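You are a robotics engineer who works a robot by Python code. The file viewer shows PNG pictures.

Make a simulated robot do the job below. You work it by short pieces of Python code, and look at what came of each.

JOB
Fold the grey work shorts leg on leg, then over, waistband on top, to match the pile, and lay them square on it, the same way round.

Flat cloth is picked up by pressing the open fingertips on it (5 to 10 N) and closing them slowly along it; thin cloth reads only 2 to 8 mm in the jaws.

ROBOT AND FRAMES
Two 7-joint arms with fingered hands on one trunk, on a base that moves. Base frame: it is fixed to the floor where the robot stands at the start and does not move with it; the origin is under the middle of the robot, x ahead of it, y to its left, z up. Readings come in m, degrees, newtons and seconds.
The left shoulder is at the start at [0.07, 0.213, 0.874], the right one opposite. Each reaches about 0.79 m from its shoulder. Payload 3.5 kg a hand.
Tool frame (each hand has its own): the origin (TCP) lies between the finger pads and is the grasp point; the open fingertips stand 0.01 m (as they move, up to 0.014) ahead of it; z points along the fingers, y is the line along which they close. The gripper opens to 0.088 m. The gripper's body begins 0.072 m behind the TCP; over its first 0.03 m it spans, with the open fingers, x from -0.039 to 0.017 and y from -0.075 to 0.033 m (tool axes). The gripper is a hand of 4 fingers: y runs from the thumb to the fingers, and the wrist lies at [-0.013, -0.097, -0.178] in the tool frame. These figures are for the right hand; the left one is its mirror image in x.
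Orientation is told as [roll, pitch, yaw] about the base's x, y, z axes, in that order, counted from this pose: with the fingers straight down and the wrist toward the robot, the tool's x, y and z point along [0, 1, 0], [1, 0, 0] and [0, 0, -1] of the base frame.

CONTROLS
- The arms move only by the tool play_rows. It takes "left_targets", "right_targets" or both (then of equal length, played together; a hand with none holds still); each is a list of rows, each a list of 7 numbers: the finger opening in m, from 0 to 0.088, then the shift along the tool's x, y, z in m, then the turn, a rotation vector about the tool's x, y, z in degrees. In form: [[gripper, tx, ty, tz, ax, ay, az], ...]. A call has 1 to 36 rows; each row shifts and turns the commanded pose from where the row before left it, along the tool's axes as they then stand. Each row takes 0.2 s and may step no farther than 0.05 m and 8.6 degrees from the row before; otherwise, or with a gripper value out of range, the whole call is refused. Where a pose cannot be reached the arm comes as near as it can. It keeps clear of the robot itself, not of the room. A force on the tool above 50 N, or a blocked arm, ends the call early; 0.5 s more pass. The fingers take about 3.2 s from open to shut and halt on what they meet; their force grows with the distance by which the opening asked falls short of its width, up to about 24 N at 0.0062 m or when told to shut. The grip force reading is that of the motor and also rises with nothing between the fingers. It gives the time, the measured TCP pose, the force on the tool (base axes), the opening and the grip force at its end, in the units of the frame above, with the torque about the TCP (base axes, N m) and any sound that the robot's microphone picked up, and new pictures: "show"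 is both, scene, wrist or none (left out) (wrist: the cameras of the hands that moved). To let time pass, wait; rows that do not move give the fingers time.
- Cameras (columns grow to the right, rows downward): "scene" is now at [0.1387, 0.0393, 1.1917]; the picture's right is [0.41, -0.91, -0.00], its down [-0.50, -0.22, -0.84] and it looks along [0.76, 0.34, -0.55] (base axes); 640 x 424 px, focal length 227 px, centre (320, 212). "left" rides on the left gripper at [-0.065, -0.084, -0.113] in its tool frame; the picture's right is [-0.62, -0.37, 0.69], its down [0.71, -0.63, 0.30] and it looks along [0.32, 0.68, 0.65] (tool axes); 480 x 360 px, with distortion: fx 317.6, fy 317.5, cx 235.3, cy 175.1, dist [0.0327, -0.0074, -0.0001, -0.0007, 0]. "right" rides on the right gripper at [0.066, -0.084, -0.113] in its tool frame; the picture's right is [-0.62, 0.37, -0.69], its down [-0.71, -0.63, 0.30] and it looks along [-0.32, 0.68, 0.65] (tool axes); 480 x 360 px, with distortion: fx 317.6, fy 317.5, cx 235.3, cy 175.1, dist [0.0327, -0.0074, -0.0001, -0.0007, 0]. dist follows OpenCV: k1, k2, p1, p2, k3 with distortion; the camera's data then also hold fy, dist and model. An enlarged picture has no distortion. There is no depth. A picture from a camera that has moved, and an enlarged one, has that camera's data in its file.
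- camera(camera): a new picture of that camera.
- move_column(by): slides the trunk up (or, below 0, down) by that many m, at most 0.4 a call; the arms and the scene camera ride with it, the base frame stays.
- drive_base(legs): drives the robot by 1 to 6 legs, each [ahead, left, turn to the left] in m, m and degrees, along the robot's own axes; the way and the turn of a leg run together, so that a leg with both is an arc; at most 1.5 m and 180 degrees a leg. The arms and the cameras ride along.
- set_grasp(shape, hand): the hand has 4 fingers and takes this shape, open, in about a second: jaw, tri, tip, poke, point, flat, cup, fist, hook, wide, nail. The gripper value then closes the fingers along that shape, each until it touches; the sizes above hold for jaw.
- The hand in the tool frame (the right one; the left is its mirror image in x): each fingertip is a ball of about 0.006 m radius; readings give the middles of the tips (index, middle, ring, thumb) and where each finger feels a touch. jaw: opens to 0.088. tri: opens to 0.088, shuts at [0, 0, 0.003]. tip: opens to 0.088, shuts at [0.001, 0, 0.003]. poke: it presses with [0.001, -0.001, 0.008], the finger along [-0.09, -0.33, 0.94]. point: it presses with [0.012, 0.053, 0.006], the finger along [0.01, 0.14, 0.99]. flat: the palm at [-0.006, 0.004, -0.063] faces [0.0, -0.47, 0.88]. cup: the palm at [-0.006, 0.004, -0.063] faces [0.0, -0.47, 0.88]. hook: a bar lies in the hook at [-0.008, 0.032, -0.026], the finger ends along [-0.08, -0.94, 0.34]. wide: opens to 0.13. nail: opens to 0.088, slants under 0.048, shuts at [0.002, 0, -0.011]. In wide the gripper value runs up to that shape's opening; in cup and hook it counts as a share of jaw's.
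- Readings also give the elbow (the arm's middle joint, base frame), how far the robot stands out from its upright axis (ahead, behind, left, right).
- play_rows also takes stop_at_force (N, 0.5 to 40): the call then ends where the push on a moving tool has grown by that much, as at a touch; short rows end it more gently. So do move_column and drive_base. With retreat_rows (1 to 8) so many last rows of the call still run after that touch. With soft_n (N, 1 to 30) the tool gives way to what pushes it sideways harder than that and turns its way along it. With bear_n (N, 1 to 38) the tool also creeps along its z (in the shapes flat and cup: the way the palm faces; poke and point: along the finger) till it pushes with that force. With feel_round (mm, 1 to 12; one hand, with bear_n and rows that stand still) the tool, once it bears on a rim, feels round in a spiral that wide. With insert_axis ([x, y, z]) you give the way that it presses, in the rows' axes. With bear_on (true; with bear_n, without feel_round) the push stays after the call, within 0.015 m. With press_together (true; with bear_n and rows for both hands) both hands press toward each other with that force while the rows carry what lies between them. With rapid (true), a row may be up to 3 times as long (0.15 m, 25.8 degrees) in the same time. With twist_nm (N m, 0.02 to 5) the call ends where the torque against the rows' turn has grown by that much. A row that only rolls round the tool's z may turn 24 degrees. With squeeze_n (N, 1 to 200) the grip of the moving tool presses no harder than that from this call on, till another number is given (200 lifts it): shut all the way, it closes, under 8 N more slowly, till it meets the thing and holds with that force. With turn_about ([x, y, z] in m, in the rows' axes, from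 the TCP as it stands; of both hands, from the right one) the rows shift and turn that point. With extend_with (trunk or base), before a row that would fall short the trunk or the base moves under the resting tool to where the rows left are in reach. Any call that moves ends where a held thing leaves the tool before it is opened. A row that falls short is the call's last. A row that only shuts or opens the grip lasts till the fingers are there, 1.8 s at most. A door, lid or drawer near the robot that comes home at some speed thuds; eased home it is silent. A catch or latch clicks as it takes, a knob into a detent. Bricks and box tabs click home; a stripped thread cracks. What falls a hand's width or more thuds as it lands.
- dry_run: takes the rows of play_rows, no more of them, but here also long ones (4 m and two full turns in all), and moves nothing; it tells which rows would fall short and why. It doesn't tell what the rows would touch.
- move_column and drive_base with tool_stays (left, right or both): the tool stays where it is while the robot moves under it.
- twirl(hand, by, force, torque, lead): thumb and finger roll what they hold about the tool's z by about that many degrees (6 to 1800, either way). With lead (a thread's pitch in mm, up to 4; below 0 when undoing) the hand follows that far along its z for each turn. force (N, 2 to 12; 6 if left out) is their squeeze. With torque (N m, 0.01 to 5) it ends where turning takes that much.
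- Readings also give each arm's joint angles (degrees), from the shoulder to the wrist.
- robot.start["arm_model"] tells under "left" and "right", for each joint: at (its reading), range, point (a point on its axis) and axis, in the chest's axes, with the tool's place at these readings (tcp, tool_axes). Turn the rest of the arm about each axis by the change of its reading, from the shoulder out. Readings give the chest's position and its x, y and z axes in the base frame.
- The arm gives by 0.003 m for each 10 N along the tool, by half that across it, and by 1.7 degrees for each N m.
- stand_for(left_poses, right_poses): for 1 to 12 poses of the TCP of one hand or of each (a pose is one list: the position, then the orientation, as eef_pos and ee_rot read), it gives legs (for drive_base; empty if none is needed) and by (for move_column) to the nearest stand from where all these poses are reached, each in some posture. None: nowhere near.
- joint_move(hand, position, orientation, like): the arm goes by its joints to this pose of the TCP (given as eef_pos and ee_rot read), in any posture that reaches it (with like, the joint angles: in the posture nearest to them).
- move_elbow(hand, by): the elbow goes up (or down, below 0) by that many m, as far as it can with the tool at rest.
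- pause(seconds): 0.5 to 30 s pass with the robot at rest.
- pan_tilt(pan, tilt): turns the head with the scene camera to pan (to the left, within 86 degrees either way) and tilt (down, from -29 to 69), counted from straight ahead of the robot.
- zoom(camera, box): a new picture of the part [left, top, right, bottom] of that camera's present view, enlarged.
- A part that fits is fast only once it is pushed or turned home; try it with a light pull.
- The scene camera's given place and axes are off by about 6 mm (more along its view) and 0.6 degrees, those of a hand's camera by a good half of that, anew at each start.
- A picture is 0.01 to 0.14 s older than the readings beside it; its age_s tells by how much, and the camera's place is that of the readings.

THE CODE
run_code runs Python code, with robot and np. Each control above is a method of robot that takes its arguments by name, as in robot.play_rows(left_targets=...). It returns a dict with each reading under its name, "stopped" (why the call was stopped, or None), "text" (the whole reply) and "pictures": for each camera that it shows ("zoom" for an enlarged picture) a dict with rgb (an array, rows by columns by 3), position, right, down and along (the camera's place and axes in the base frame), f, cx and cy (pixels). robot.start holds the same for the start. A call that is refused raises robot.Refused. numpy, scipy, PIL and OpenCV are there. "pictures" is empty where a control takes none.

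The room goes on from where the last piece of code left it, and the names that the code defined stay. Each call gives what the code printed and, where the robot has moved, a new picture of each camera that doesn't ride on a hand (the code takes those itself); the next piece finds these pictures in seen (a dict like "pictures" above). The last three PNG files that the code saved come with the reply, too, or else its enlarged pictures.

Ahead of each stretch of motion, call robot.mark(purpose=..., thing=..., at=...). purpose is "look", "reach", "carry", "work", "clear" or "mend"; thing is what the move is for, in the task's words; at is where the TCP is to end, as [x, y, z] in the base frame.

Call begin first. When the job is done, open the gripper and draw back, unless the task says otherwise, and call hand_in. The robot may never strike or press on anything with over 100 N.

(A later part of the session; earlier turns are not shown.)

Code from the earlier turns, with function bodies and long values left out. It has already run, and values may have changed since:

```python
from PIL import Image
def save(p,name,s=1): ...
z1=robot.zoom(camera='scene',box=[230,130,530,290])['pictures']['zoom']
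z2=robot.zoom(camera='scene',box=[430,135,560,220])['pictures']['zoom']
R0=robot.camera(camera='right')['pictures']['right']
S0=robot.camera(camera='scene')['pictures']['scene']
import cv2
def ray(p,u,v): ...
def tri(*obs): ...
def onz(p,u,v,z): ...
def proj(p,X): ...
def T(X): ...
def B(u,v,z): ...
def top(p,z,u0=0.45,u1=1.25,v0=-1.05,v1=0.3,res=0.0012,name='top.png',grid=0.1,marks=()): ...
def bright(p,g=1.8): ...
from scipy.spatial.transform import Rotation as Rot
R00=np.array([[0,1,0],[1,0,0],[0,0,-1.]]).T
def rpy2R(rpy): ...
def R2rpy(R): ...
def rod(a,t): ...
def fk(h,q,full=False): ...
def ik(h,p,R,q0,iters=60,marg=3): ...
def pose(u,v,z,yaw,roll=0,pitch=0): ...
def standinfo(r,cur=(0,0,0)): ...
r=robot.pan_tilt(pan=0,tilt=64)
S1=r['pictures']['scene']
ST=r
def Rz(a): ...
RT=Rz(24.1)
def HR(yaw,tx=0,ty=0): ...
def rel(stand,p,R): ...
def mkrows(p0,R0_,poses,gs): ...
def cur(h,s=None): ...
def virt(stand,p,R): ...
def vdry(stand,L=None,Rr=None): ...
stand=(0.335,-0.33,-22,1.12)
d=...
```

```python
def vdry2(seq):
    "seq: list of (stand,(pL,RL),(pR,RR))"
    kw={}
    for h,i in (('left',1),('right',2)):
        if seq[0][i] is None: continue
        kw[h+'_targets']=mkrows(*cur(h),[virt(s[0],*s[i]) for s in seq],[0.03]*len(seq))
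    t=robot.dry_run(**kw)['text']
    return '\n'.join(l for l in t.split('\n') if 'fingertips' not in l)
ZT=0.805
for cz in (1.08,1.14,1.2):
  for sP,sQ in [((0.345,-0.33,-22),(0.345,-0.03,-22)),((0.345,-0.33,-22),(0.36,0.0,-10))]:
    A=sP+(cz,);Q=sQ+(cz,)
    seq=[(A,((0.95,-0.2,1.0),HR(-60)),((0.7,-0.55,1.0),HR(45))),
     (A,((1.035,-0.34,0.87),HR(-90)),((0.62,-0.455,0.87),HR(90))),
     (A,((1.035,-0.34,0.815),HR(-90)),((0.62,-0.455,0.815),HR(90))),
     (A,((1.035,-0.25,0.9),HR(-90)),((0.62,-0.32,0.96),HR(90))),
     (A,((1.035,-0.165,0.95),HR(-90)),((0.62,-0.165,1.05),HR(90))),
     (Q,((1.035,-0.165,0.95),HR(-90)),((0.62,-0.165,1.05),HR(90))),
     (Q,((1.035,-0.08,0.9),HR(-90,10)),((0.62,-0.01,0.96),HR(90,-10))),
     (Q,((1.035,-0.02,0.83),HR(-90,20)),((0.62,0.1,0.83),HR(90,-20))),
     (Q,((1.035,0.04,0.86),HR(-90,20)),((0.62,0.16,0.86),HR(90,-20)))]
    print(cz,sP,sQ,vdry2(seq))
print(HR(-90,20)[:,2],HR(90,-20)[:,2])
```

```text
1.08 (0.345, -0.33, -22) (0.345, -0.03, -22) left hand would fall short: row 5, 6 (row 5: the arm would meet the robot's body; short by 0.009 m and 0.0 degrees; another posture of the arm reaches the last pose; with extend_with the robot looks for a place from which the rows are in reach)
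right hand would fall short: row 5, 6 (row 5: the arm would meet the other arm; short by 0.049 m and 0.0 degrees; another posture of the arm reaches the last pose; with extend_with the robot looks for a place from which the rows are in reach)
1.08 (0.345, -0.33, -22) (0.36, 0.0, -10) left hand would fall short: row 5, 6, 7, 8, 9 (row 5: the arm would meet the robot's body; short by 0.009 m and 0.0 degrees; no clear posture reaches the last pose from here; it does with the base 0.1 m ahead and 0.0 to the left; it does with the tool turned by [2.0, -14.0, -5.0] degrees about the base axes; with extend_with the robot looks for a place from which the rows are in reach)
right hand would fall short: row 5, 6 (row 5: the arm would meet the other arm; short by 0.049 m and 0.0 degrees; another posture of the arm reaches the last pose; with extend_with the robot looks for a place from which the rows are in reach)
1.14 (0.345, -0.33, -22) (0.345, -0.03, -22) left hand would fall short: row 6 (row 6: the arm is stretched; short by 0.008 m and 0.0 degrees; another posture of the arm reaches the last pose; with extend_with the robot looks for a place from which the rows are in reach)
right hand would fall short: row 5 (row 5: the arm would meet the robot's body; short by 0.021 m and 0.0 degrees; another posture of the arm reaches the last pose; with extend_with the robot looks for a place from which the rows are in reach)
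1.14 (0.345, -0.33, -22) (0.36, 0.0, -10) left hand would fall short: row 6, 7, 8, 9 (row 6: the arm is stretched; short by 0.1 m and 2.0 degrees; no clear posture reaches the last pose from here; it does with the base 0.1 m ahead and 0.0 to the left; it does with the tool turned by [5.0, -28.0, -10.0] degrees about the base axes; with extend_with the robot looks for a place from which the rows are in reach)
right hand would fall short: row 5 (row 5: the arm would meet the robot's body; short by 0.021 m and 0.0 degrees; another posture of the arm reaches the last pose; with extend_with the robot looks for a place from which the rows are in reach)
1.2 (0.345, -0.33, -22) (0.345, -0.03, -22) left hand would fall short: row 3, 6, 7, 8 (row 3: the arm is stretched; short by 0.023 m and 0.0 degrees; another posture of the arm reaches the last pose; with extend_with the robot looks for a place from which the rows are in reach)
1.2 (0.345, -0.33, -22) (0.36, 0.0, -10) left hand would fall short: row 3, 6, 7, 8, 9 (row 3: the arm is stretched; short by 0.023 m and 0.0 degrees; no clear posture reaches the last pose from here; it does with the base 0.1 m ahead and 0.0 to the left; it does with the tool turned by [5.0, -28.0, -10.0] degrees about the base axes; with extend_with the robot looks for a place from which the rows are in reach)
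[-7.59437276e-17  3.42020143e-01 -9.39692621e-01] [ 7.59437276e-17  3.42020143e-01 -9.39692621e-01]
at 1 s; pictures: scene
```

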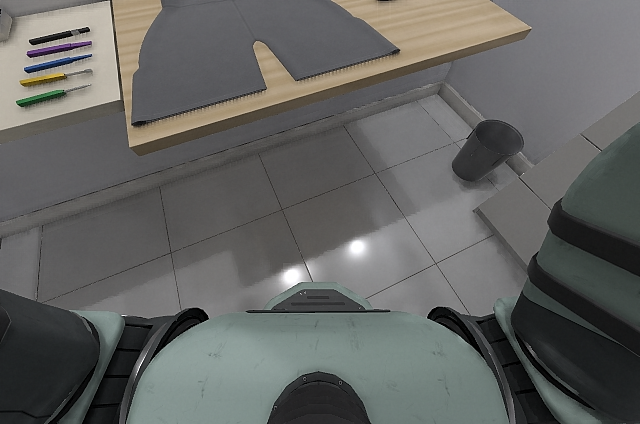

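```python
def s1seq(A,Q,mode,yl=-72,yr=90):
    D=Q[1]-A[1]
    if mode=='both':
        a=((1.03,-0.15,0.935),HR(yl)),((0.64,-0.19,1.02),HR(yr));b=a
    else:
        a=((1.03,-0.16,0.935),HR(yl)),((0.645,-0.165-D/2,0.99),HR(yr));b=(a[0],((0.645,-0.165+D/2,0.99),HR(yr)))
    return [(A,((0.95,-0.2,1.0),HR(-60)),((0.7,-0.55,1.0),HR(45))),
     (A,((1.035,-0.34,0.87),HR(yl)),((0.63,-0.455,0.87),HR(yr))),
     (A,((1.035,-0.34,0.815),HR(yl)),((0.63,-0.455,0.815),HR(yr))),
     (A,((1.035,-0.25,0.89),HR(yl)),((0.63,-0.36,0.92),HR(yr))),
     (A,)+a,(Q,)+b,
     (Q,((1.035,-0.08,0.89),HR(yl,-10)),((0.63,0.03,0.92),HR(yr,10))),
     (Q,((1.035,-0.02,0.83),HR(yl,-20)),((0.63,0.1,0.83),HR(yr,20))),
     (Q,((1.035,0.04,0.86),HR(yl,-20)),((0.63,0.16,0.86),HR(yr,20)))]
import re
def short(t): return re.sub(r'; (another posture|no clear posture|it does with|with extend)[^\n]*','',t).replace('\n',' | ')
for cz in (1.12,1.16):
  for hd in (-20,-14):
    for vA,vQ in [(-0.33,-0.05),(-0.30,-0.05),(-0.30,0.0)]:
      for mode in ('both','left'):
        ub=0.33 if hd==-20 else 0.345
        print(cz,hd,vA,vQ,mode,short(vdry2(s1seq((ub,vA,hd,cz),(ub,vQ,hd,cz),mode))))
```

```text
1.12 -20 -0.33 -0.05 both right hand would fall short: row 8, 9 (row 8: the arm would meet the robot's body; short by 0.065 m and 5.0 degrees
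1.12 -20 -0.33 -0.05 left right hand would fall short: row 8, 9 (row 8: the arm would meet the robot's body; short by 0.072 m and 6.0 degrees
1.12 -20 -0.3 -0.05 both right hand would fall short: row 8, 9 (row 8: the arm would meet the robot's body; short by 0.067 m and 6.0 degrees
1.12 -20 -0.3 -0.05 left right hand would fall short: row 8, 9 (row 8: the arm would meet the robot's body; short by 0.074 m and 6.0 degrees
1.12 -20 -0.3 0.0 both right hand would fall short: row 8, 9 (row 8: the arm would meet the robot's body; short by 0.027 m and 2.0 degrees
1.12 -20 -0.3 0.0 left right hand would fall short: row 8, 9 (row 8: the arm would meet the robot's body; short by 0.027 m and 2.0 degrees
1.12 -14 -0.33 -0.05 both right hand would fall short: row 8, 9 (row 8: the arm would meet the robot's body; short by 0.037 m and 3.0 degrees
1.12 -14 -0.33 -0.05 left right hand would fall short: row 8, 9 (row 8: the arm would meet the robot's body; short by 0.045 m and 4.0 degrees
1.12 -14 -0.3 -0.05 both right hand would fall short: row 8, 9 (row 8: the arm would meet the robot's body; short by 0.038 m and 3.0 degrees
1.12 -14 -0.3 -0.05 left right hand would fall short: row 8, 9 (row 8: the arm would meet the robot's body; short by 0.038 m and 3.0 degrees
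1.12 -14 -0.3 0.0 both left hand would fall short: row 6 (row 6: the arm is stretched; short by 0.013 m and 0.0 degrees | right hand would fall short: row 9 (row 9: the arm would meet the robot's body; short by 0.054 m and 0.0 degrees
1.12 -14 -0.3 0.0 left left hand would fall short: row 6 (row 6: the arm is stretched; short by 0.025 m and 0.0 degrees | right hand would fall short: row 9 (row 9: the arm would meet the robot's body; short by 0.067 m and 0.0 degrees
1.16 -20 -0.33 -0.05 both right hand would fall short: row 8, 9 (row 8: the arm would meet the robot's body; short by 0.065 m and 5.0 degrees
1.16 -20 -0.33 -0.05 left right hand would fall short: row 8, 9 (row 8: the arm would meet the robot's body; short by 0.074 m and 6.0 degrees
1.16 -20 -0.3 -0.05 both right hand would fall short: row 8, 9 (row 8: the arm would meet the robot's body; short by 0.067 m and 6.0 degrees
1.16 -20 -0.3 -0.05 left right hand would fall short: row 8, 9 (row 8: the arm would meet the robot's body; short by 0.074 m and 6.0 degrees
1.16 -20 -0.3 0.0 both right hand would fall short: row 8, 9 (row 8: the arm would meet the robot's body; short by 0.027 m and 2.0 degrees
1.16 -20 -0.3 0.0 left left hand would fall short: row 6 (row 6: the arm is stretched; short by 0.005 m and 0.0 degrees | right hand would fall short: row 8, 9 (row 8: the arm would meet the robot's body; short by 0.029 m and 3.0 degrees
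1.16 -14 -0.33 -0.05 both right hand would fall short: row 8, 9 (row 8: the arm would meet the robot's body; short by 0.037 m and 3.0 degrees
1.16 -14 -0.33 -0.05 left right hand would fall short: row 8, 9 (row 8: the arm would meet the robot's body; short by 0.045 m and 4.0 degrees
1.16 -14 -0.3 -0.05 both right hand would fall short: row 8, 9 (row 8: the arm would meet the robot's body; short by 0.044 m and 4.0 degrees
1.16 -14 -0.3 -0.05 left right hand would fall short: row 8, 9 (row 8: the arm would meet the robot's body; short by 0.048 m and 4.0 degrees
1.16 -14 -0.3 0.0 both left hand would fall short: row 6 (row 6: the arm is stretched; short by 0.02 m and 0.0 degrees | right hand would fall short: row 9 (row 9: the arm would meet the robot's body; short by 0.067 m and 0.0 degrees
1.16 -14 -0.3 0.0 left left hand would fall short: row 6 (row 6: the arm is stretched; short by 0.03 m and 0.0 degrees | right hand would fall short: row 9 (row 9: the arm would meet the robot's body; short by 0.067 m and 0.0 degrees
at 1 s; pictures: scene
```

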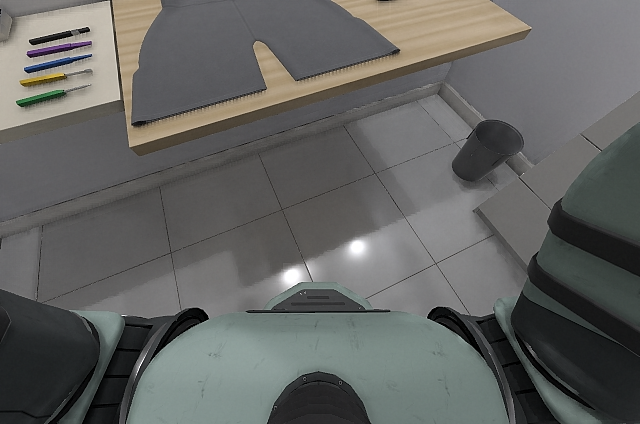

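```python
def s1seq(A,Q,yr2,tilt,lean):
    a=((1.03,-0.15,0.935),HR(-58,-5)),((0.64,-0.18,1.02),HR(95))
    return [(A,((0.95,-0.2,1.0),HR(-60)),((0.7,-0.55,1.0),HR(45))),
     (A,((1.035,-0.34,0.87),HR(-72)),((0.63,-0.455,0.87),HR(90))),
     (A,((1.035,-0.34,0.815),HR(-72)),((0.63,-0.455,0.815),HR(90))),
     (A,((1.035,-0.25,0.89),HR(-65)),((0.63,-0.36,0.92),HR(90))),
     (A,)+a,(Q,)+a,
     (Q,((1.035,-0.08,0.89),HR(-65,-10)),((0.63,-0.01,0.93),HR(yr2,tilt/2,lean/2))),
     (Q,((1.035,-0.02,0.83),HR(-75,-20)),((0.63,0.095,0.83),HR(yr2,tilt,lean))),
     (Q,((1.035,0.03,0.86),HR(-75,-20)),((0.63,0.15,0.85),HR(yr2,tilt,lean)))]
print(HR(90,0,10)[:,2])
for cz in (1.13,):
    for vA,vQ in [(-0.30,0.0),(-0.30,0.03),(-0.30,0.06)]:
      for yr2,tilt,lean in [(90,0,0),(90,15,0),(105,15,0),(90,15,10),(90,15,-10),(100,20,10)]:
        print(cz,vA,vQ,yr2,tilt,lean,short(vdry2(s1seq((0.33,vA,-20,cz),(0.33,vQ,-20,cz),yr2,tilt,lean))))
```

```text
[-1.73648178e-01  3.85576410e-17 -9.84807753e-01]
1.13 -0.3 0.0 90 0 0 every row is in reach
1.13 -0.3 0.0 90 15 0 right hand would fall short: row 9 (row 9: the arm would meet the robot's body; short by 0.056 m and 0.0 degrees
1.13 -0.3 0.0 105 15 0 right hand would fall short: row 8, 9 (row 8: the arm would meet the robot's body; short by 0.008 m and 0.0 degrees
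1.13 -0.3 0.0 90 15 10 right hand would fall short: row 9 (row 9: the arm would meet the robot's body; short by 0.057 m and 0.0 degrees
1.13 -0.3 0.0 90 15 -10 right hand would fall short: row 9 (row 9: the arm would meet the robot's body; short by 0.057 m and 0.0 degrees
1.13 -0.3 0.0 100 20 10 right hand would fall short: row 8, 9 (row 8: the arm would meet the robot's body; short by 0.036 m and 3.0 degrees
1.13 -0.3 0.03 90 0 0 every row is in reach
1.13 -0.3 0.03 90 15 0 right hand would fall short: row 9 (row 9: the arm would meet the robot's body; short by 0.02 m and 0.0 degrees; the last pose is in reach with the trunk moved by -0.3 m
1.13 -0.3 0.03 105 15 0 right hand would fall short: row 9 (row 9: the arm would meet the robot's body; short by 0.028 m and 0.0 degrees
1.13 -0.3 0.03 90 15 10 right hand would fall short: row 9 (row 9: the arm would meet the robot's body; short by 0.019 m and 0.0 degrees
1.13 -0.3 0.03 90 15 -10 right hand would fall short: row 9 (row 9: the arm would meet the robot's body; short by 0.029 m and 0.0 degrees; the last pose is in reach with the trunk moved by -0.25 m
1.13 -0.3 0.03 100 20 10 right hand would fall short: row 8, 9 (row 8: the arm would meet the robot's body; short by 0.011 m and 1.0 degrees
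1.13 -0.3 0.06 90 0 0 every row is in reach
1.13 -0.3 0.06 90 15 0 every row is in reach
1.13 -0.3 0.06 105 15 0 every row is in reach
1.13 -0.3 0.06 90 15 10 every row is in reach
1.13 -0.3 0.06 90 15 -10 every row is in reach
1.13 -0.3 0.06 100 20 10 right hand would fall short: row 9 (row 9: the arm would meet the robot's body; short by 0.028 m and 0.0 degrees
at 1 s; pictures: scene
```

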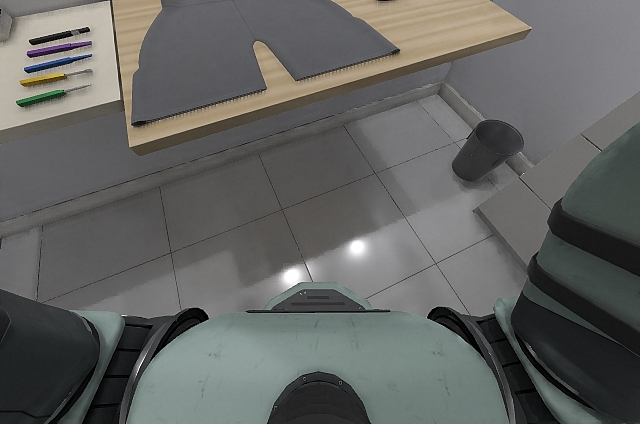

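```python
def upd(r):
    global ST
    ST=r;return r
def standnow(s=None):
    s=s or ST;x,y,h=s['robot x, y, heading'];t=T([x,y,0]);return (round(t[0],4),round(t[1],4),round(h-24.1,2),s['chest position'][2])
def leg_to(u,v,hd):
    x,y,h=ST['robot x, y, heading'];d=B(u,v,0)-np.array([x,y,0]);dt=hd+24.1-h
    k=1 if abs(dt)<1e-3 else np.radians(dt/2)/np.sin(np.radians(dt/2))
    a=Rz(-(h+dt/2))@d*k
    return [float(a[0]),float(a[1]),float(dt)]
def status(s=None):
    s=s or ST
    print('t',s['time_s'],'stopped',s['stopped'],'stand',standnow(s))
    for h in ('left','right'):
        R=RT.T@rpy2R(s[h+'_ee_rot'])
        print(h,'tcp',T(s[h+'_eef_pos']).round(4),'rpy',R2rpy(R).round(1),'F',T(s[h+'_wrist_force']).round(1),'w',s[h+'_gripper_width'],'gf',s[h+'_finger_force'],'elb',T(s[h+'_elbow']).round(3),'q',s[h+'_joint angles'])
robot.mark(purpose='reach',thing='grey work shorts, right leg',at=list(B(0.63,-0.455,0.815)))
upd(robot.move_column(by=0.257,tool_stays='both'));status()
if not ST['stopped']:
    lg=leg_to(0.325,-0.30,-20);print(lg)
    upd(robot.drive_base(legs=[lg]));status()
    S2=ST['pictures']['scene'];save(S2,'s.png',2)
    print(ST['text'])
```

```text
t 3.0 stopped None stand (np.float64(-0.0005), np.float64(-0.0006), -24.1, 0.9532)
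left tcp [0.5127 0.129  1.0619] rpy [  0.1   0.  -24.4] F [-0.  -0.1  0.1] w 0.0876 gf 0.1 elb [0.206 0.068 1.228] q [163.7, -18.3, -70.7, 98.8, -78.1, -33.0, 11.6]
right tcp [ 0.4743 -0.3026  1.0672] rpy [  0.5  -0.2 -23.9] F [ 0.1 -0.   0. ] w 0.0877 gf 0.0 elb [ 0.097 -0.259  1.222] q [159.9, -0.1, 33.4, 72.0, 41.9, -46.9, -13.6]
[0.4141663375886919, -0.15538767162795933, 4.100000000000001]
t 6.3 stopped None stand (np.float64(0.328), np.float64(-0.3029), -20.3, 0.9526)
left tcp [ 0.8319 -0.1384  1.0614] rpy [  0.1   0.2 -20.8] F [ 0.2 -0.1  0.3] w 0.0876 gf 0.1 elb [ 0.529 -0.218  1.228] q [163.7, -18.2, -70.6, 98.6, -78.2, -33.2, 11.8]
right tcp [ 0.8222 -0.5719  1.0668] rpy [  0.5  -0.1 -20.2] F [-0.1  0.1  0.3] w 0.0877 gf 0.1 elb [ 0.442 -0.552  1.221] q [159.8, -0.2, 33.3, 71.8, 41.9, -47.1, -13.6]
time_s: 6.3
left_eef_pos: [0.8159, 0.2134, 1.0614]
left_ee_rot: [0.1, 0.2, 3.3]
left_wrist_force: [0.2, 0.0, 0.3]
left_moment: [0.0, 0.04, -0.02]
left_gripper_width: 0.0876
left_finger_force: 0.1
left_shape: jaw
left_fingertips: [[-0.0046, 0.0488, 0.0017], [0.0098, 0.0503, 0.0032], [0.0229, 0.0498, 0.0003], [-0.0001, -0.0497, 0.0004]]
left_joint angles: [163.7, -18.2, -70.6, 98.6, -78.2, -33.2, 11.8]
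left_elbow: [0.572, 0.0172, 1.2279]
right_eef_pos: [0.9841, -0.1863, 1.0668]
right_ee_rot: [0.5, -0.1, 3.9]
right_wrist_force: [-0.1, 0.1, 0.3]
right_moment: [-0.01, 0.01, -0.02]
right_gripper_width: 0.0877
right_finger_force: 0.1
right_shape: jaw
right_fingertips: [[0.0044, 0.049, 0.0022], [-0.0096, 0.0497, 0.003], [-0.0232, 0.0498, -0.0003], [0.0003, -0.0503, 0.0006]]
right_joint angles: [159.8, -0.2, 33.3, 71.8, 41.9, -47.1, -13.6]
right_elbow: [0.6291, -0.323, 1.221]
trunk travel left (down, up): [-0.516, 0.324]
robot x, y, heading: [0.4231, -0.1426, 3.8]
stands out: [0.62, 0.26, 0.4, 0.28]
chest position: [0.4249, -0.1394, 0.9526]
chest axes: [[0.9979, 0.0652, -0.0031], [-0.0652, 0.9979, -0.0003], [0.0031, 0.0005, 1.0]]
head pan, tilt: [0.1, 64.1]
at 6 s; pictures: scene, s.png
```

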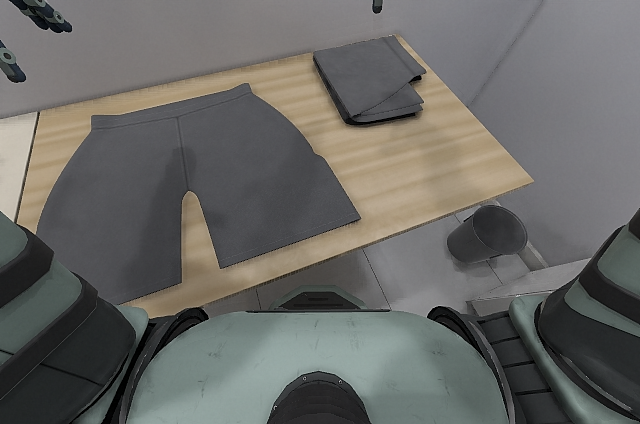

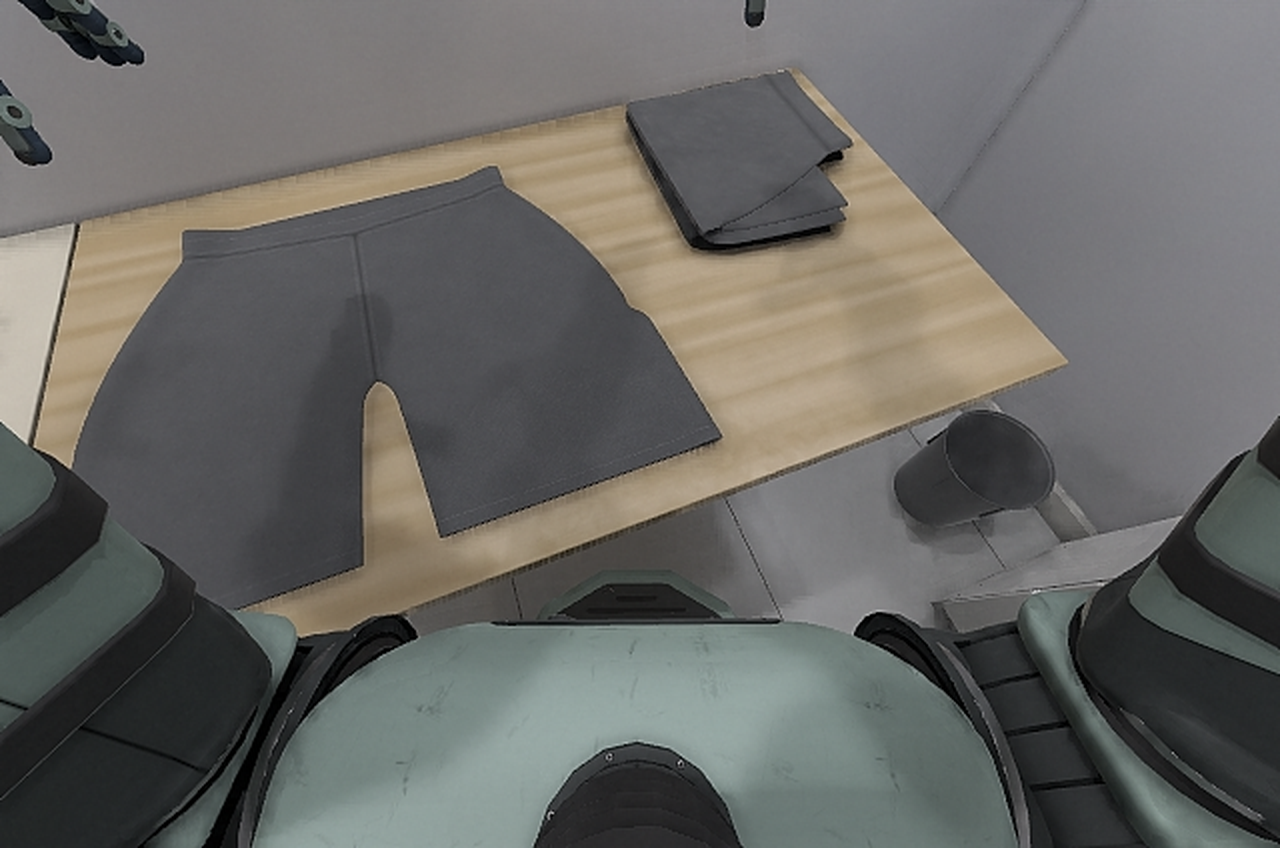

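```python
za=robot.zoom(camera='scene',box=[295,25,445,125+5])['pictures']['zoom']
zb=robot.zoom(camera='scene',box=[190,70,400,280])['pictures']['zoom']
L2=robot.camera(camera='left')['pictures']['left'];R2=robot.camera(camera='right')['pictures']['right']
Image.fromarray(bright(za,1.7)).resize((1280,848),Image.LANCZOS).save('a.png')
top(S2,0.807,u0=0.45,u1=1.2,v0=-0.95,v1=0.25,res=0.001)
Image.fromarray(np.hstack([L2['rgb'],R2['rgb']])).resize((1600,600),Image.LANCZOS).save('b.png')
print({k:v for k,v in za.items() if k!='rgb'})
for n,a_,b_ in [('crotch',(z1,287,200),(S2,189,190.5)),('RO',(z1,577,279),(S2,360.5,218.5)),('RI',(z1,343,282),(S2,220.5,268.5)),('LI',(z1,283,283),(S2,181.5,283)),('tabFL',(z1,103,110),(S2,39.5,111.5)),('tabNR',(S1,531,28),(S2,534,181))]:
    x,e=tri(a_,b_);print(n,T(x).round(4),e,T(onz(b_[0],b_[1],b_[2],0.805)).round(4))
```

```text
{'position': array([ 0.54  , -0.1317,  1.2274]), 'right': array([ 6.680e-02, -9.978e-01,  3.000e-04]), 'down': array([-0.8986, -0.0603, -0.4345]), 'along': array([ 0.4336,  0.0287, -0.9007]), 'f': 917.2, 'cx': 118.1, 'cy': 755.1, 'age_s': 0.11}
crotch [ 0.7744 -0.1651  0.8067] [0.0011, 0.0011] [ 0.7769 -0.1635  0.805 ]
RO [ 0.5864 -0.4823  0.8095] [0.0, 0.0] [ 0.5879 -0.4838  0.805 ]
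RI [ 0.5838 -0.2008  0.8078] [0.0007, 0.0007] [ 0.5853 -0.1993  0.805 ]
LI [ 0.5834 -0.1297  0.8059] [0.0, 0.0] [ 0.5837 -0.1294  0.805 ]
tabFL [1.1556 0.1743 0.8053] [0.0021, 0.0021] [1.1599 0.1776 0.805 ]
tabNR [ 0.5385 -0.8809  0.8043] [0.0014, 0.0014] [ 0.5378 -0.8818  0.805 ]
at 6 s; pictures: a.png, top.png, b.png
```

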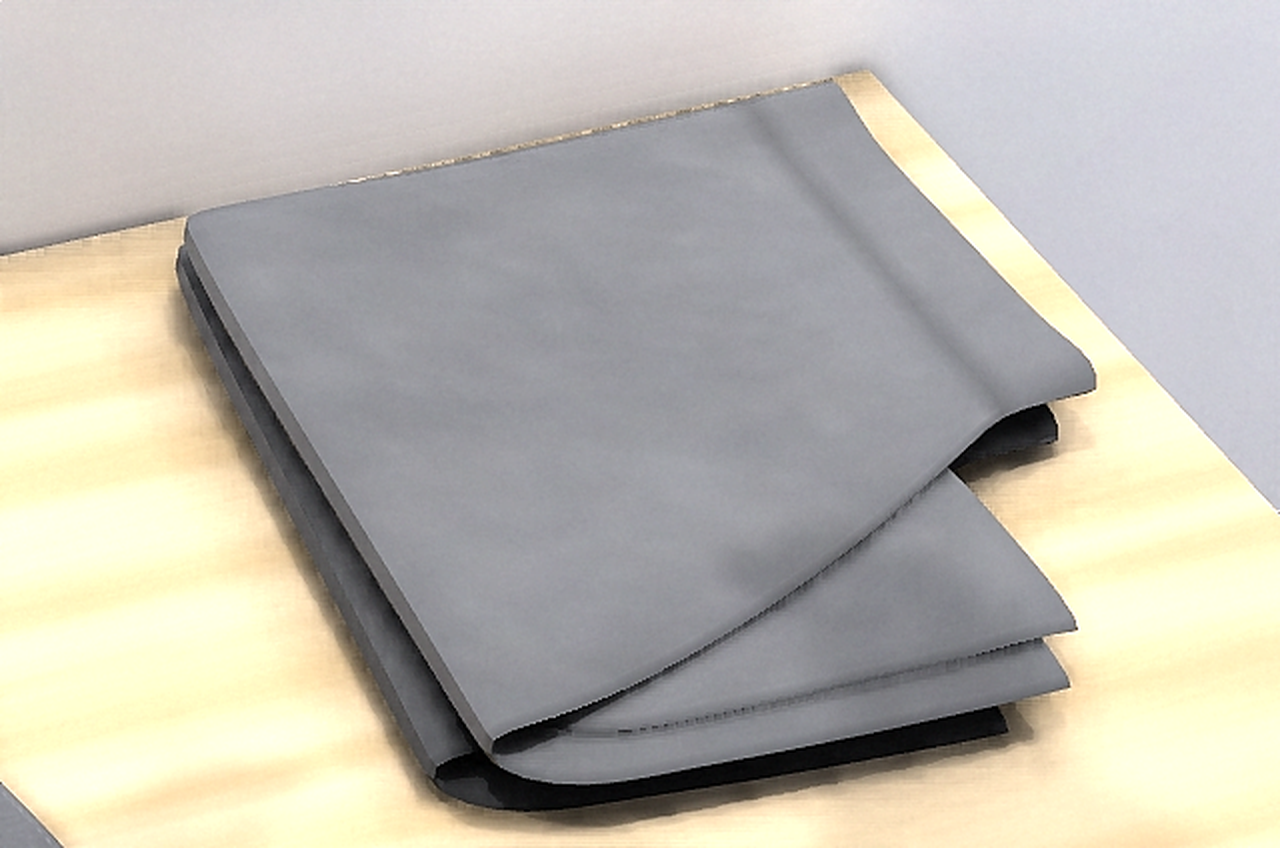

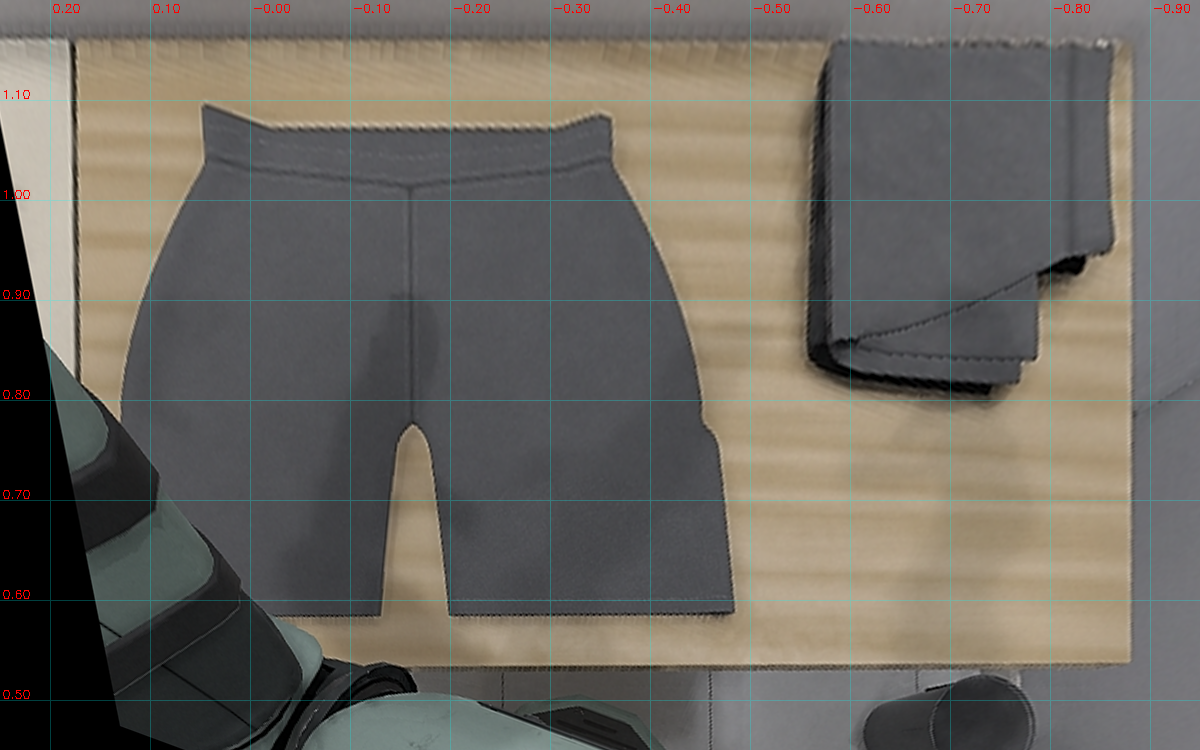

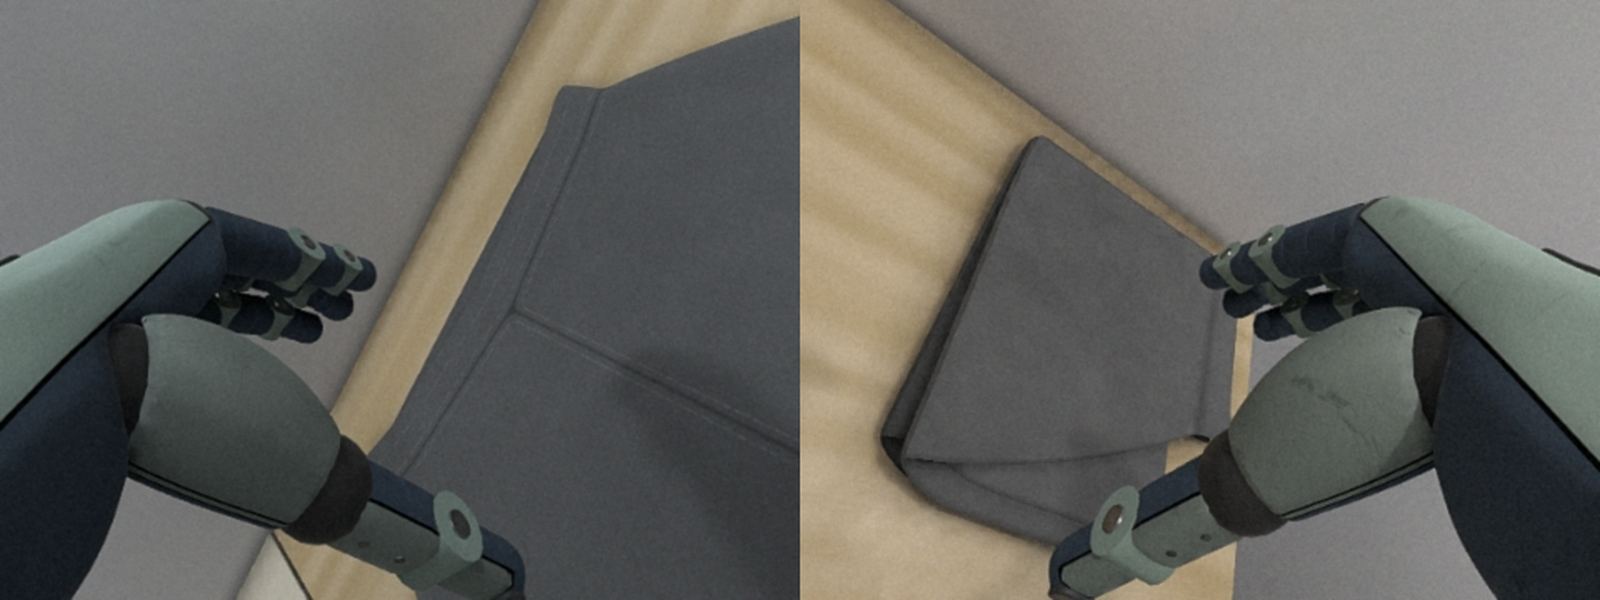

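```python
for n,obs in dict(farleft=[(za,95,107.5),(z2,70,124),(R2,142.8,82.2)],foldnear=[(za,246.5,370.5),(z2,247.5,271.5),(R2,62.4,276)],wbnear=[(za,547.5,194),(z2,524,219.5)],hem1=[(za,538.5,314),(z2,540.5,285)],hem2=[(za,535,343),(z2,541.5,302.5)],blk_hem=[(za,503.5,365.5),(z2,506.5,321)],blk_fold=[(za,218,386),(z2,213,286)],blk_wb=[(za,528,219),(z2,503,239)],
   wbR=[(S2,249,83.5),(z1,360,121),(L2,338,52)],wbRseam=[(S2,252,93.5),(z1,364,129),(L2,361,53)],wbC=[(S2,177.5,117),(z1,266,136),(L2,309,187)],wbL=[(S2,92,115.5),(z1,166,118)]).items():
    x,e=tri(*obs);print(n,T(x).round(4),e)
print('farright',T(onz(za,418,41,0.84)).round(3))
```

```text
farleft [ 1.1019 -0.5688  0.8356] [0.0028, 0.0023, 0.0037]
foldnear [ 0.8297 -0.5691  0.8313] [0.0023, 0.0029, 0.0046]
wbnear [ 0.9217 -0.8336  0.8262] [0.001, 0.001]
hem1 [ 0.8221 -0.7668  0.8236] [0.0008, 0.0008]
hem2 [ 0.803  -0.7539  0.8206] [0.0009, 0.0009]
blk_hem [ 0.8064 -0.7408  0.8042] [0.0005, 0.0005]
blk_fold [ 0.8464 -0.5585  0.8104] [0.0005, 0.0005]
blk_wb [ 0.9222 -0.8264  0.8096] [0.0008, 0.0008]
wbR [ 1.0569 -0.3613  0.819 ] [0.0013, 0.0044, 0.0037]
wbRseam [ 1.0183 -0.3599  0.8179] [0.0009, 0.0061, 0.0054]
wbC [ 0.9977 -0.1659  0.8132] [0.0031, 0.0043, 0.0055]
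wbL [1.0706 0.0321 0.8201] [0.0013, 0.0013]
farright [ 1.095 -0.823  0.84 ]
at 6 s; pictures: none, as the robot has not moved
```

```python
from scipy.spatial.transform import Slerp
from scipy.interpolate import PchipInterpolator
def W(p,R): return RT@np.array(p,float),RT@R     # table frame -> base frame
def curT(h,s=None):
    p,R=cur(h,s);return RT.T@p,RT.T@R
def dense(ways,N=400):
    "smooth curve through the waypoints (table frame); parameter = waypoint index"
    n=len(ways);t=np.arange(n);tt=np.linspace(0,n-1,N)
    P=np.array([w[0] for w in ways],float)
    Pd=PchipInterpolator(t,P)(tt) if n>2 else P[0]+np.outer(tt,P[1]-P[0])
    Rd=Slerp(t,Rot.from_matrix(np.array([w[1] for w in ways])))(tt)
    return tt,Pd,Rd
def plan(ways,gs=None,step=0.035,ang=7.0,ease=True,nmin=1):
    "ways: {hand:[(p,R),...]} same count; gs: {hand:[g at start,g at each waypoint]}"
    D={h:dense([curT(h)]+list(w)) for h,w in ways.items()}
    c=np.zeros(399)
    for h,(tt,P,R) in D.items():
        c=np.maximum(c,np.maximum(np.linalg.norm(np.diff(P,axis=0),axis=1)/step,np.degrees((R[:-1].inv()*R[1:]).magnitude())/ang))
    s=np.r_[0,np.cumsum(c+1e-9)];n=max(int(np.ceil(s[-1]))+(2 if ease else 0),nmin)
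    wts=np.ones(n)
    if ease and n>=4: wts[0]=wts[-1]=0.35;wts[1]=wts[-2]=0.75
    si=np.cumsum(wts)/wts.sum()*s[-1];out={}
    for h,(tt,P,R) in D.items():
        ti=np.clip(np.interp(si,s,tt),0,tt[-1]);Pi=np.array([np.interp(ti,tt,P[:,k]) for k in range(3)]).T;Ri=Slerp(tt,R)(ti).as_matrix()
        g=gs[h];g=[g]*(len(ways[h])+1) if np.isscalar(g) else g
        out[h+'_targets']=mkrows(*curT(h),list(zip(Pi,Ri)),np.clip(np.interp(ti,np.arange(len(g)),g),0,0.088))
    return out
def dry(kw): return short('\n'.join(l for l in robot.dry_run(**kw)['text'].split('\n') if 'fingertips' not in l))
def dryT(seq):
    "seq: (stand,(pL,RL),(pR,RR)) with assumed stands, from the present state"
    s0=standnow();kw={}
    for h,i in (('left',1),('right',2)):
        if seq[0][i] is None: continue
        ps=[]
        for s in seq:
            pr,Rr=rel(s[0],*s[i]);ps.append((Rz(s0[2])@(pr+np.array([0.002,0,0]))+np.array([s0[0],s0[1],s0[3]]),Rz(s0[2])@Rr))
        kw[h+'_targets']=mkrows(*curT(h),ps,[0.03]*len(ps))
    return dry(kw)
A0=standnow();A=A0[:3]+(1.13,);Q=(0.328,0.05,A0[2],1.13)
hovL=((1.033,-0.343,0.875),HR(-80));hovR=((0.622,-0.461,0.875),HR(95,-3))
print(HR(95,-3)[:,1],HR(95,3)[:,1])
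apex=((1.03,-0.15,0.935),HR(-58,-5)),((0.635,-0.18,1.02),HR(95))
rest=[(A,hovL,hovR),(A,((1.033,-0.343,0.815),HR(-80)),((0.622,-0.461,0.815),HR(95,-3))),
     (A,((1.033,-0.25,0.89),HR(-70)),((0.625,-0.36,0.92),HR(95))),
     (A,)+apex,(Q,)+apex,
     (Q,((1.033,-0.08,0.89),HR(-68,-10)),((0.625,-0.01,0.93),HR(90,7))),
     (Q,((1.033,-0.02,0.83),HR(-80,-20)),((0.622,0.095,0.83),HR(88,12))),
     (Q,((1.033,0.03,0.86),HR(-80,-20)),((0.622,0.15,0.85),HR(88,10)))]
print(dryT([(A0,hovL,hovR)]+rest))
print(dryT(rest))
kw=plan({'left':[hovL],'right':[hovR]},{'left':[0.0876,0.062],'right':[0.0876,0.05]})
print(len(kw['left_targets']),dry(kw))
```

```text
[-0.0870363   0.99482945  0.05233596] [-0.0870363   0.99482945 -0.05233596]
every row is in reach
every row is in reach
19 every row is in reach
at 6 s; pictures: scene
```

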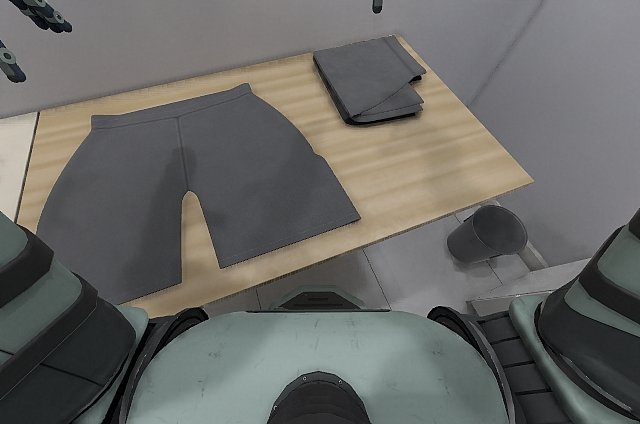

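```python
robot.mark(purpose='reach',thing='grey work shorts, right side seam at waistband and hem',at=list(B(0.622,-0.461,0.815)))
upd(robot.play_rows(**kw,show='none'));status()
if not ST['stopped']:
    upd(robot.move_column(by=1.13-ST['chest position'][2],tool_stays='both'));status();print(ST['text'][:300])
def pics(name='p.png',g=1.4):
    global Sc,Lc,Rc
    Sc=robot.camera(camera='scene')['pictures']['scene'];Lc=robot.camera(camera='left')['pictures']['left'];Rc=robot.camera(camera='right')['pictures']['right']
    Image.fromarray(np.hstack([bright(Lc,g),bright(Rc,g)])).resize((1600,600),Image.LANCZOS).save(name)
    Image.fromarray(bright(Sc,1.2)).resize((1280,848),Image.LANCZOS).save('s.png')
pics()
```

```text
t 11.2 stopped None stand (np.float64(0.3281), np.float64(-0.303), -20.3, 0.9522)
left tcp [ 1.0342 -0.3432  0.8765] rpy [  0.1   0.1 -80. ] F [0.  0.3 0.2] w 0.0614 gf 0.1 elb [ 0.757 -0.162  1.009] q [106.6, 15.1, 22.7, 16.8, -34.2, -74.6, -36.4]
right tcp [ 0.6199 -0.4611  0.876 ] rpy [-0.2 -3.  95.1] F [-0.3 -0.2  0.2] w 0.0506 gf 0.1 elb [ 0.406 -0.696  1.178] q [153.1, 29.5, 36.2, 122.2, -2.3, -49.2, -87.7]
t 14.6 stopped None stand (np.float64(0.3282), np.float64(-0.303), -20.3, 1.1296)
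left tcp [ 1.0349 -0.3424  0.8745] rpy [ -0.   -0.1 -80. ] F [ 0.1 -0.1  0.1] w 0.0614 gf 0.1 elb [ 0.76  -0.16   1.095] q [88.7, 14.9, 14.9, 15.8, -40.7, -56.1, -38.8]
right tcp [ 0.6202 -0.461   0.8751] rpy [ 0.  -2.9 95.2] F [ 0.5 -0.2  0.1] w 0.0506 gf 0.0 elb [ 0.51  -0.695  1.281] q [127.8, 21.0, 27.9, 123.2, -3.3, -25.0, -107.6]
time_s: 14.6
left_eef_pos: [1.0845, 0.11, 0.8745]
left_ee_rot: [0.0, -0.1, -55.9]
left_wrist_force: [0.1, -0.1, 0.1]
left_moment: [0.02, 0.03, 0.0]
left_gripper_width: 0.0614
left_finger_force: 0.1
left_shape: jaw
left_fingertips: [[-0.0043, 0.0372, 0.0025], [0.0089, 0.0371, 0.0031], [0.0225, 0.038,
at 15 s; pictures: scene, p.png, s.png
```

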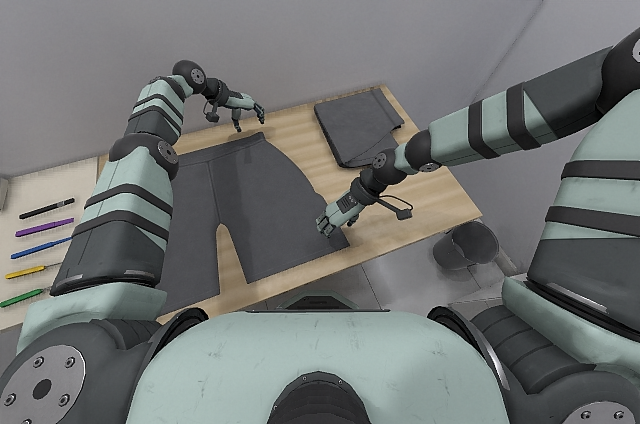

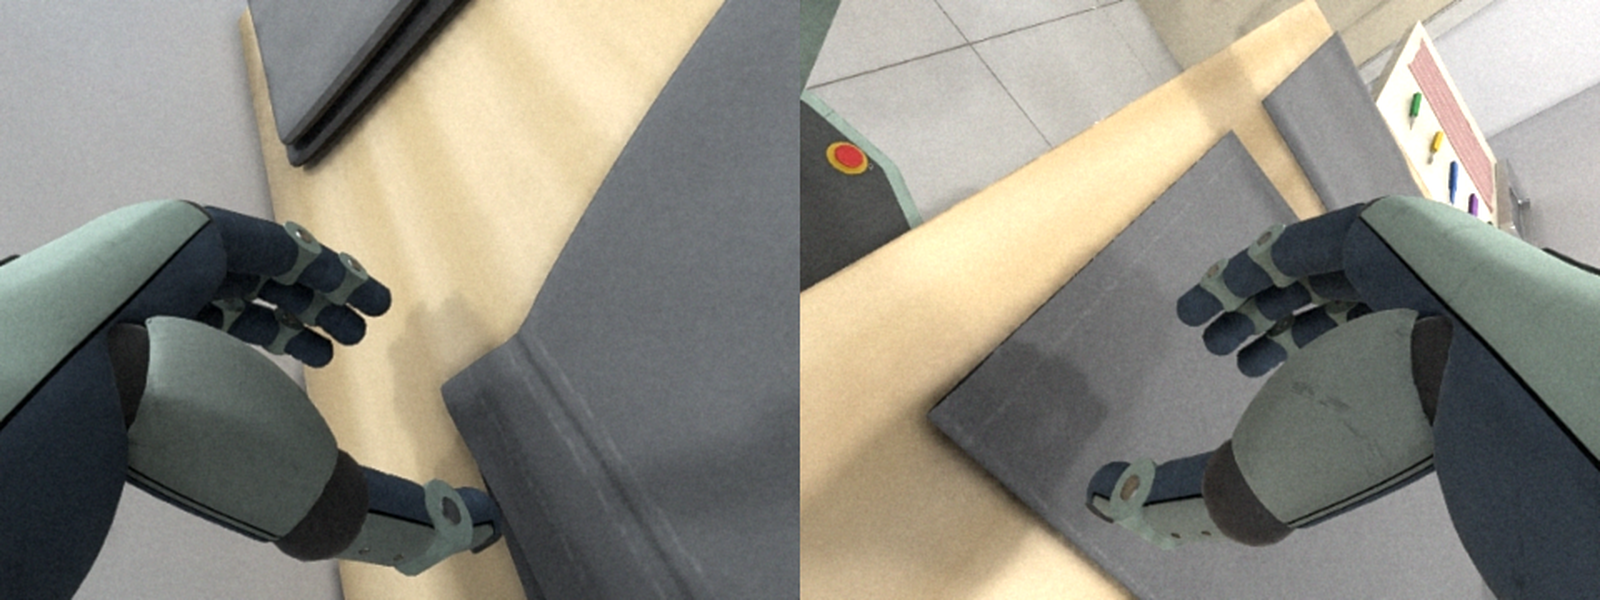

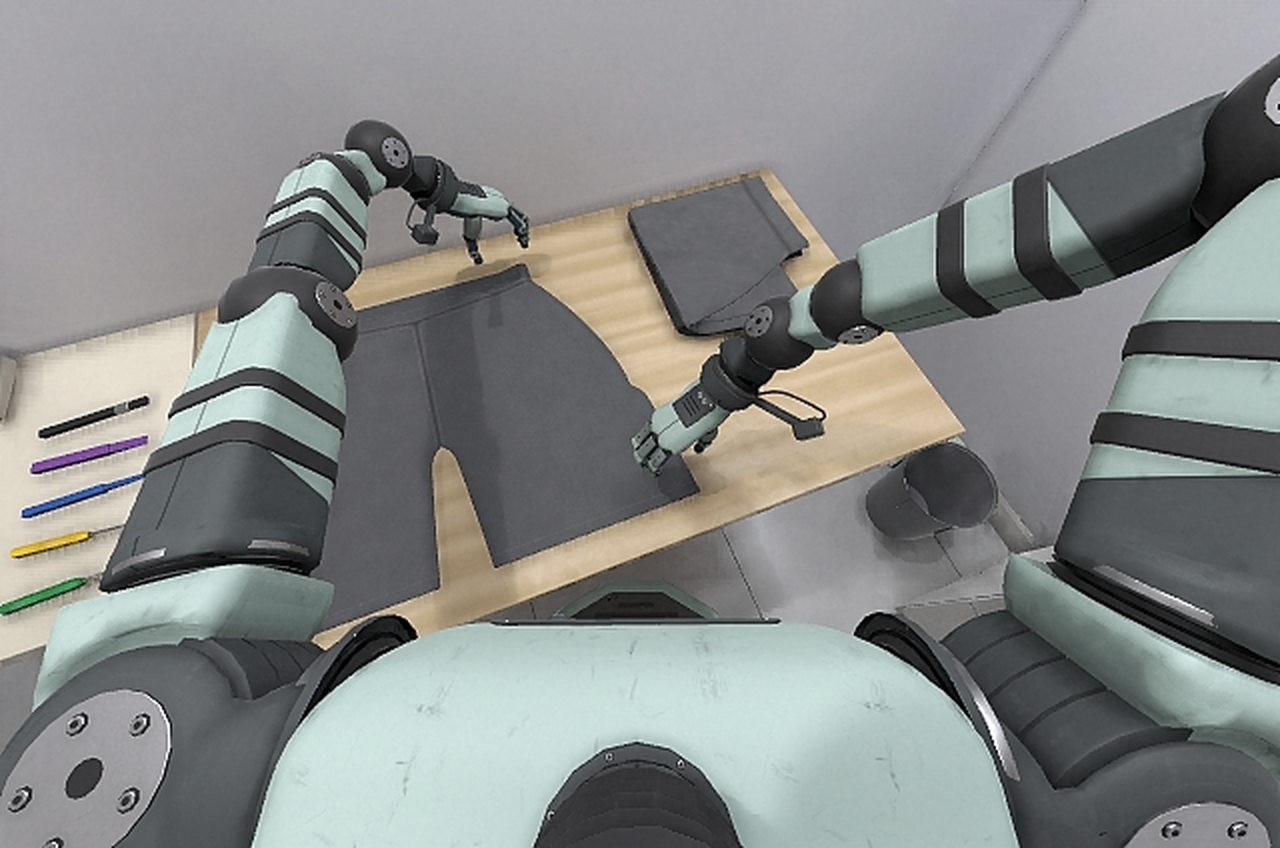

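```python
def tips(h,pose=None,s=None):
    s=s or ST;p,R=pose if pose is not None else curT(h,s)
    return np.array([p+R@np.array(t) for t in s[h+'_fingertips']])
def overlay(pic,pts,g=1.4,s=1.6667):
    im=np.array(Image.fromarray(bright(pic,g)).resize((int(pic['rgb'].shape[1]*s+.5),int(pic['rgb'].shape[0]*s+.5)),Image.LANCZOS))
    for q in pts:
        a,b=proj(pic,RT@np.array(q));cv2.circle(im,(int((a+.5)*s),int((b+.5)*s)),4,(255,0,0),-1)
    return im
tl=tips('left');tr=tips('right');tl[:,2]=0.806;tr[:,2]=0.806
print(tl.round(3),tr.round(3))
Image.fromarray(np.hstack([overlay(Lc,tl),overlay(Rc,tr)])).save('p.png')
k=1/1.6667
print('hem corner R cam',T(onz(Rc,(929-800)*k,412*k,0.81)).round(4),'edge',T(onz(Rc,(1130-800)*k,597*k,0.809)).round(4),'RI',T(onz(Rc,(1232-800)*k,130*k,0.807)).round(4))
for z in (0.812,0.82,0.828): print('wb',z,T(onz(Lc,442*k,386*k,z)).round(4),T(onz(Lc,519*k,335*k,z)).round(4))
print(T(tri((Lc,442*k,386*k),(L2,338,52),(S2,249,83.5))[0]),T(tri((Lc,519*k,335*k),(L2,361,53),(S2,252,93.5))[0]))
```

```text
[[ 1.037 -0.38   0.806]
 [ 1.05  -0.377  0.806]
 [ 1.064 -0.376  0.806]
 [ 1.029 -0.305  0.806]] [[ 0.613 -0.431  0.806]
 [ 0.626 -0.429  0.806]
 [ 0.641 -0.426  0.806]
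 [ 0.623 -0.493  0.806]]
hem corner R cam [ 0.5864 -0.4844  0.81  ] edge [ 0.6859 -0.4803  0.809 ] RI [ 0.5887 -0.196   0.807 ]
wb 0.812 [ 1.0642 -0.3737  0.812 ] [ 1.023  -0.3722  0.812 ]
wb 0.82 [ 1.0592 -0.369   0.82  ] [ 1.0199 -0.3675  0.82  ]
wb 0.828 [ 1.0543 -0.3642  0.828 ] [ 1.0168 -0.3628  0.828 ]
[ 1.05368989 -0.36332303  0.8239    ] [ 1.01672075 -0.36343737  0.8212    ]
at 15 s; pictures: p.png
```

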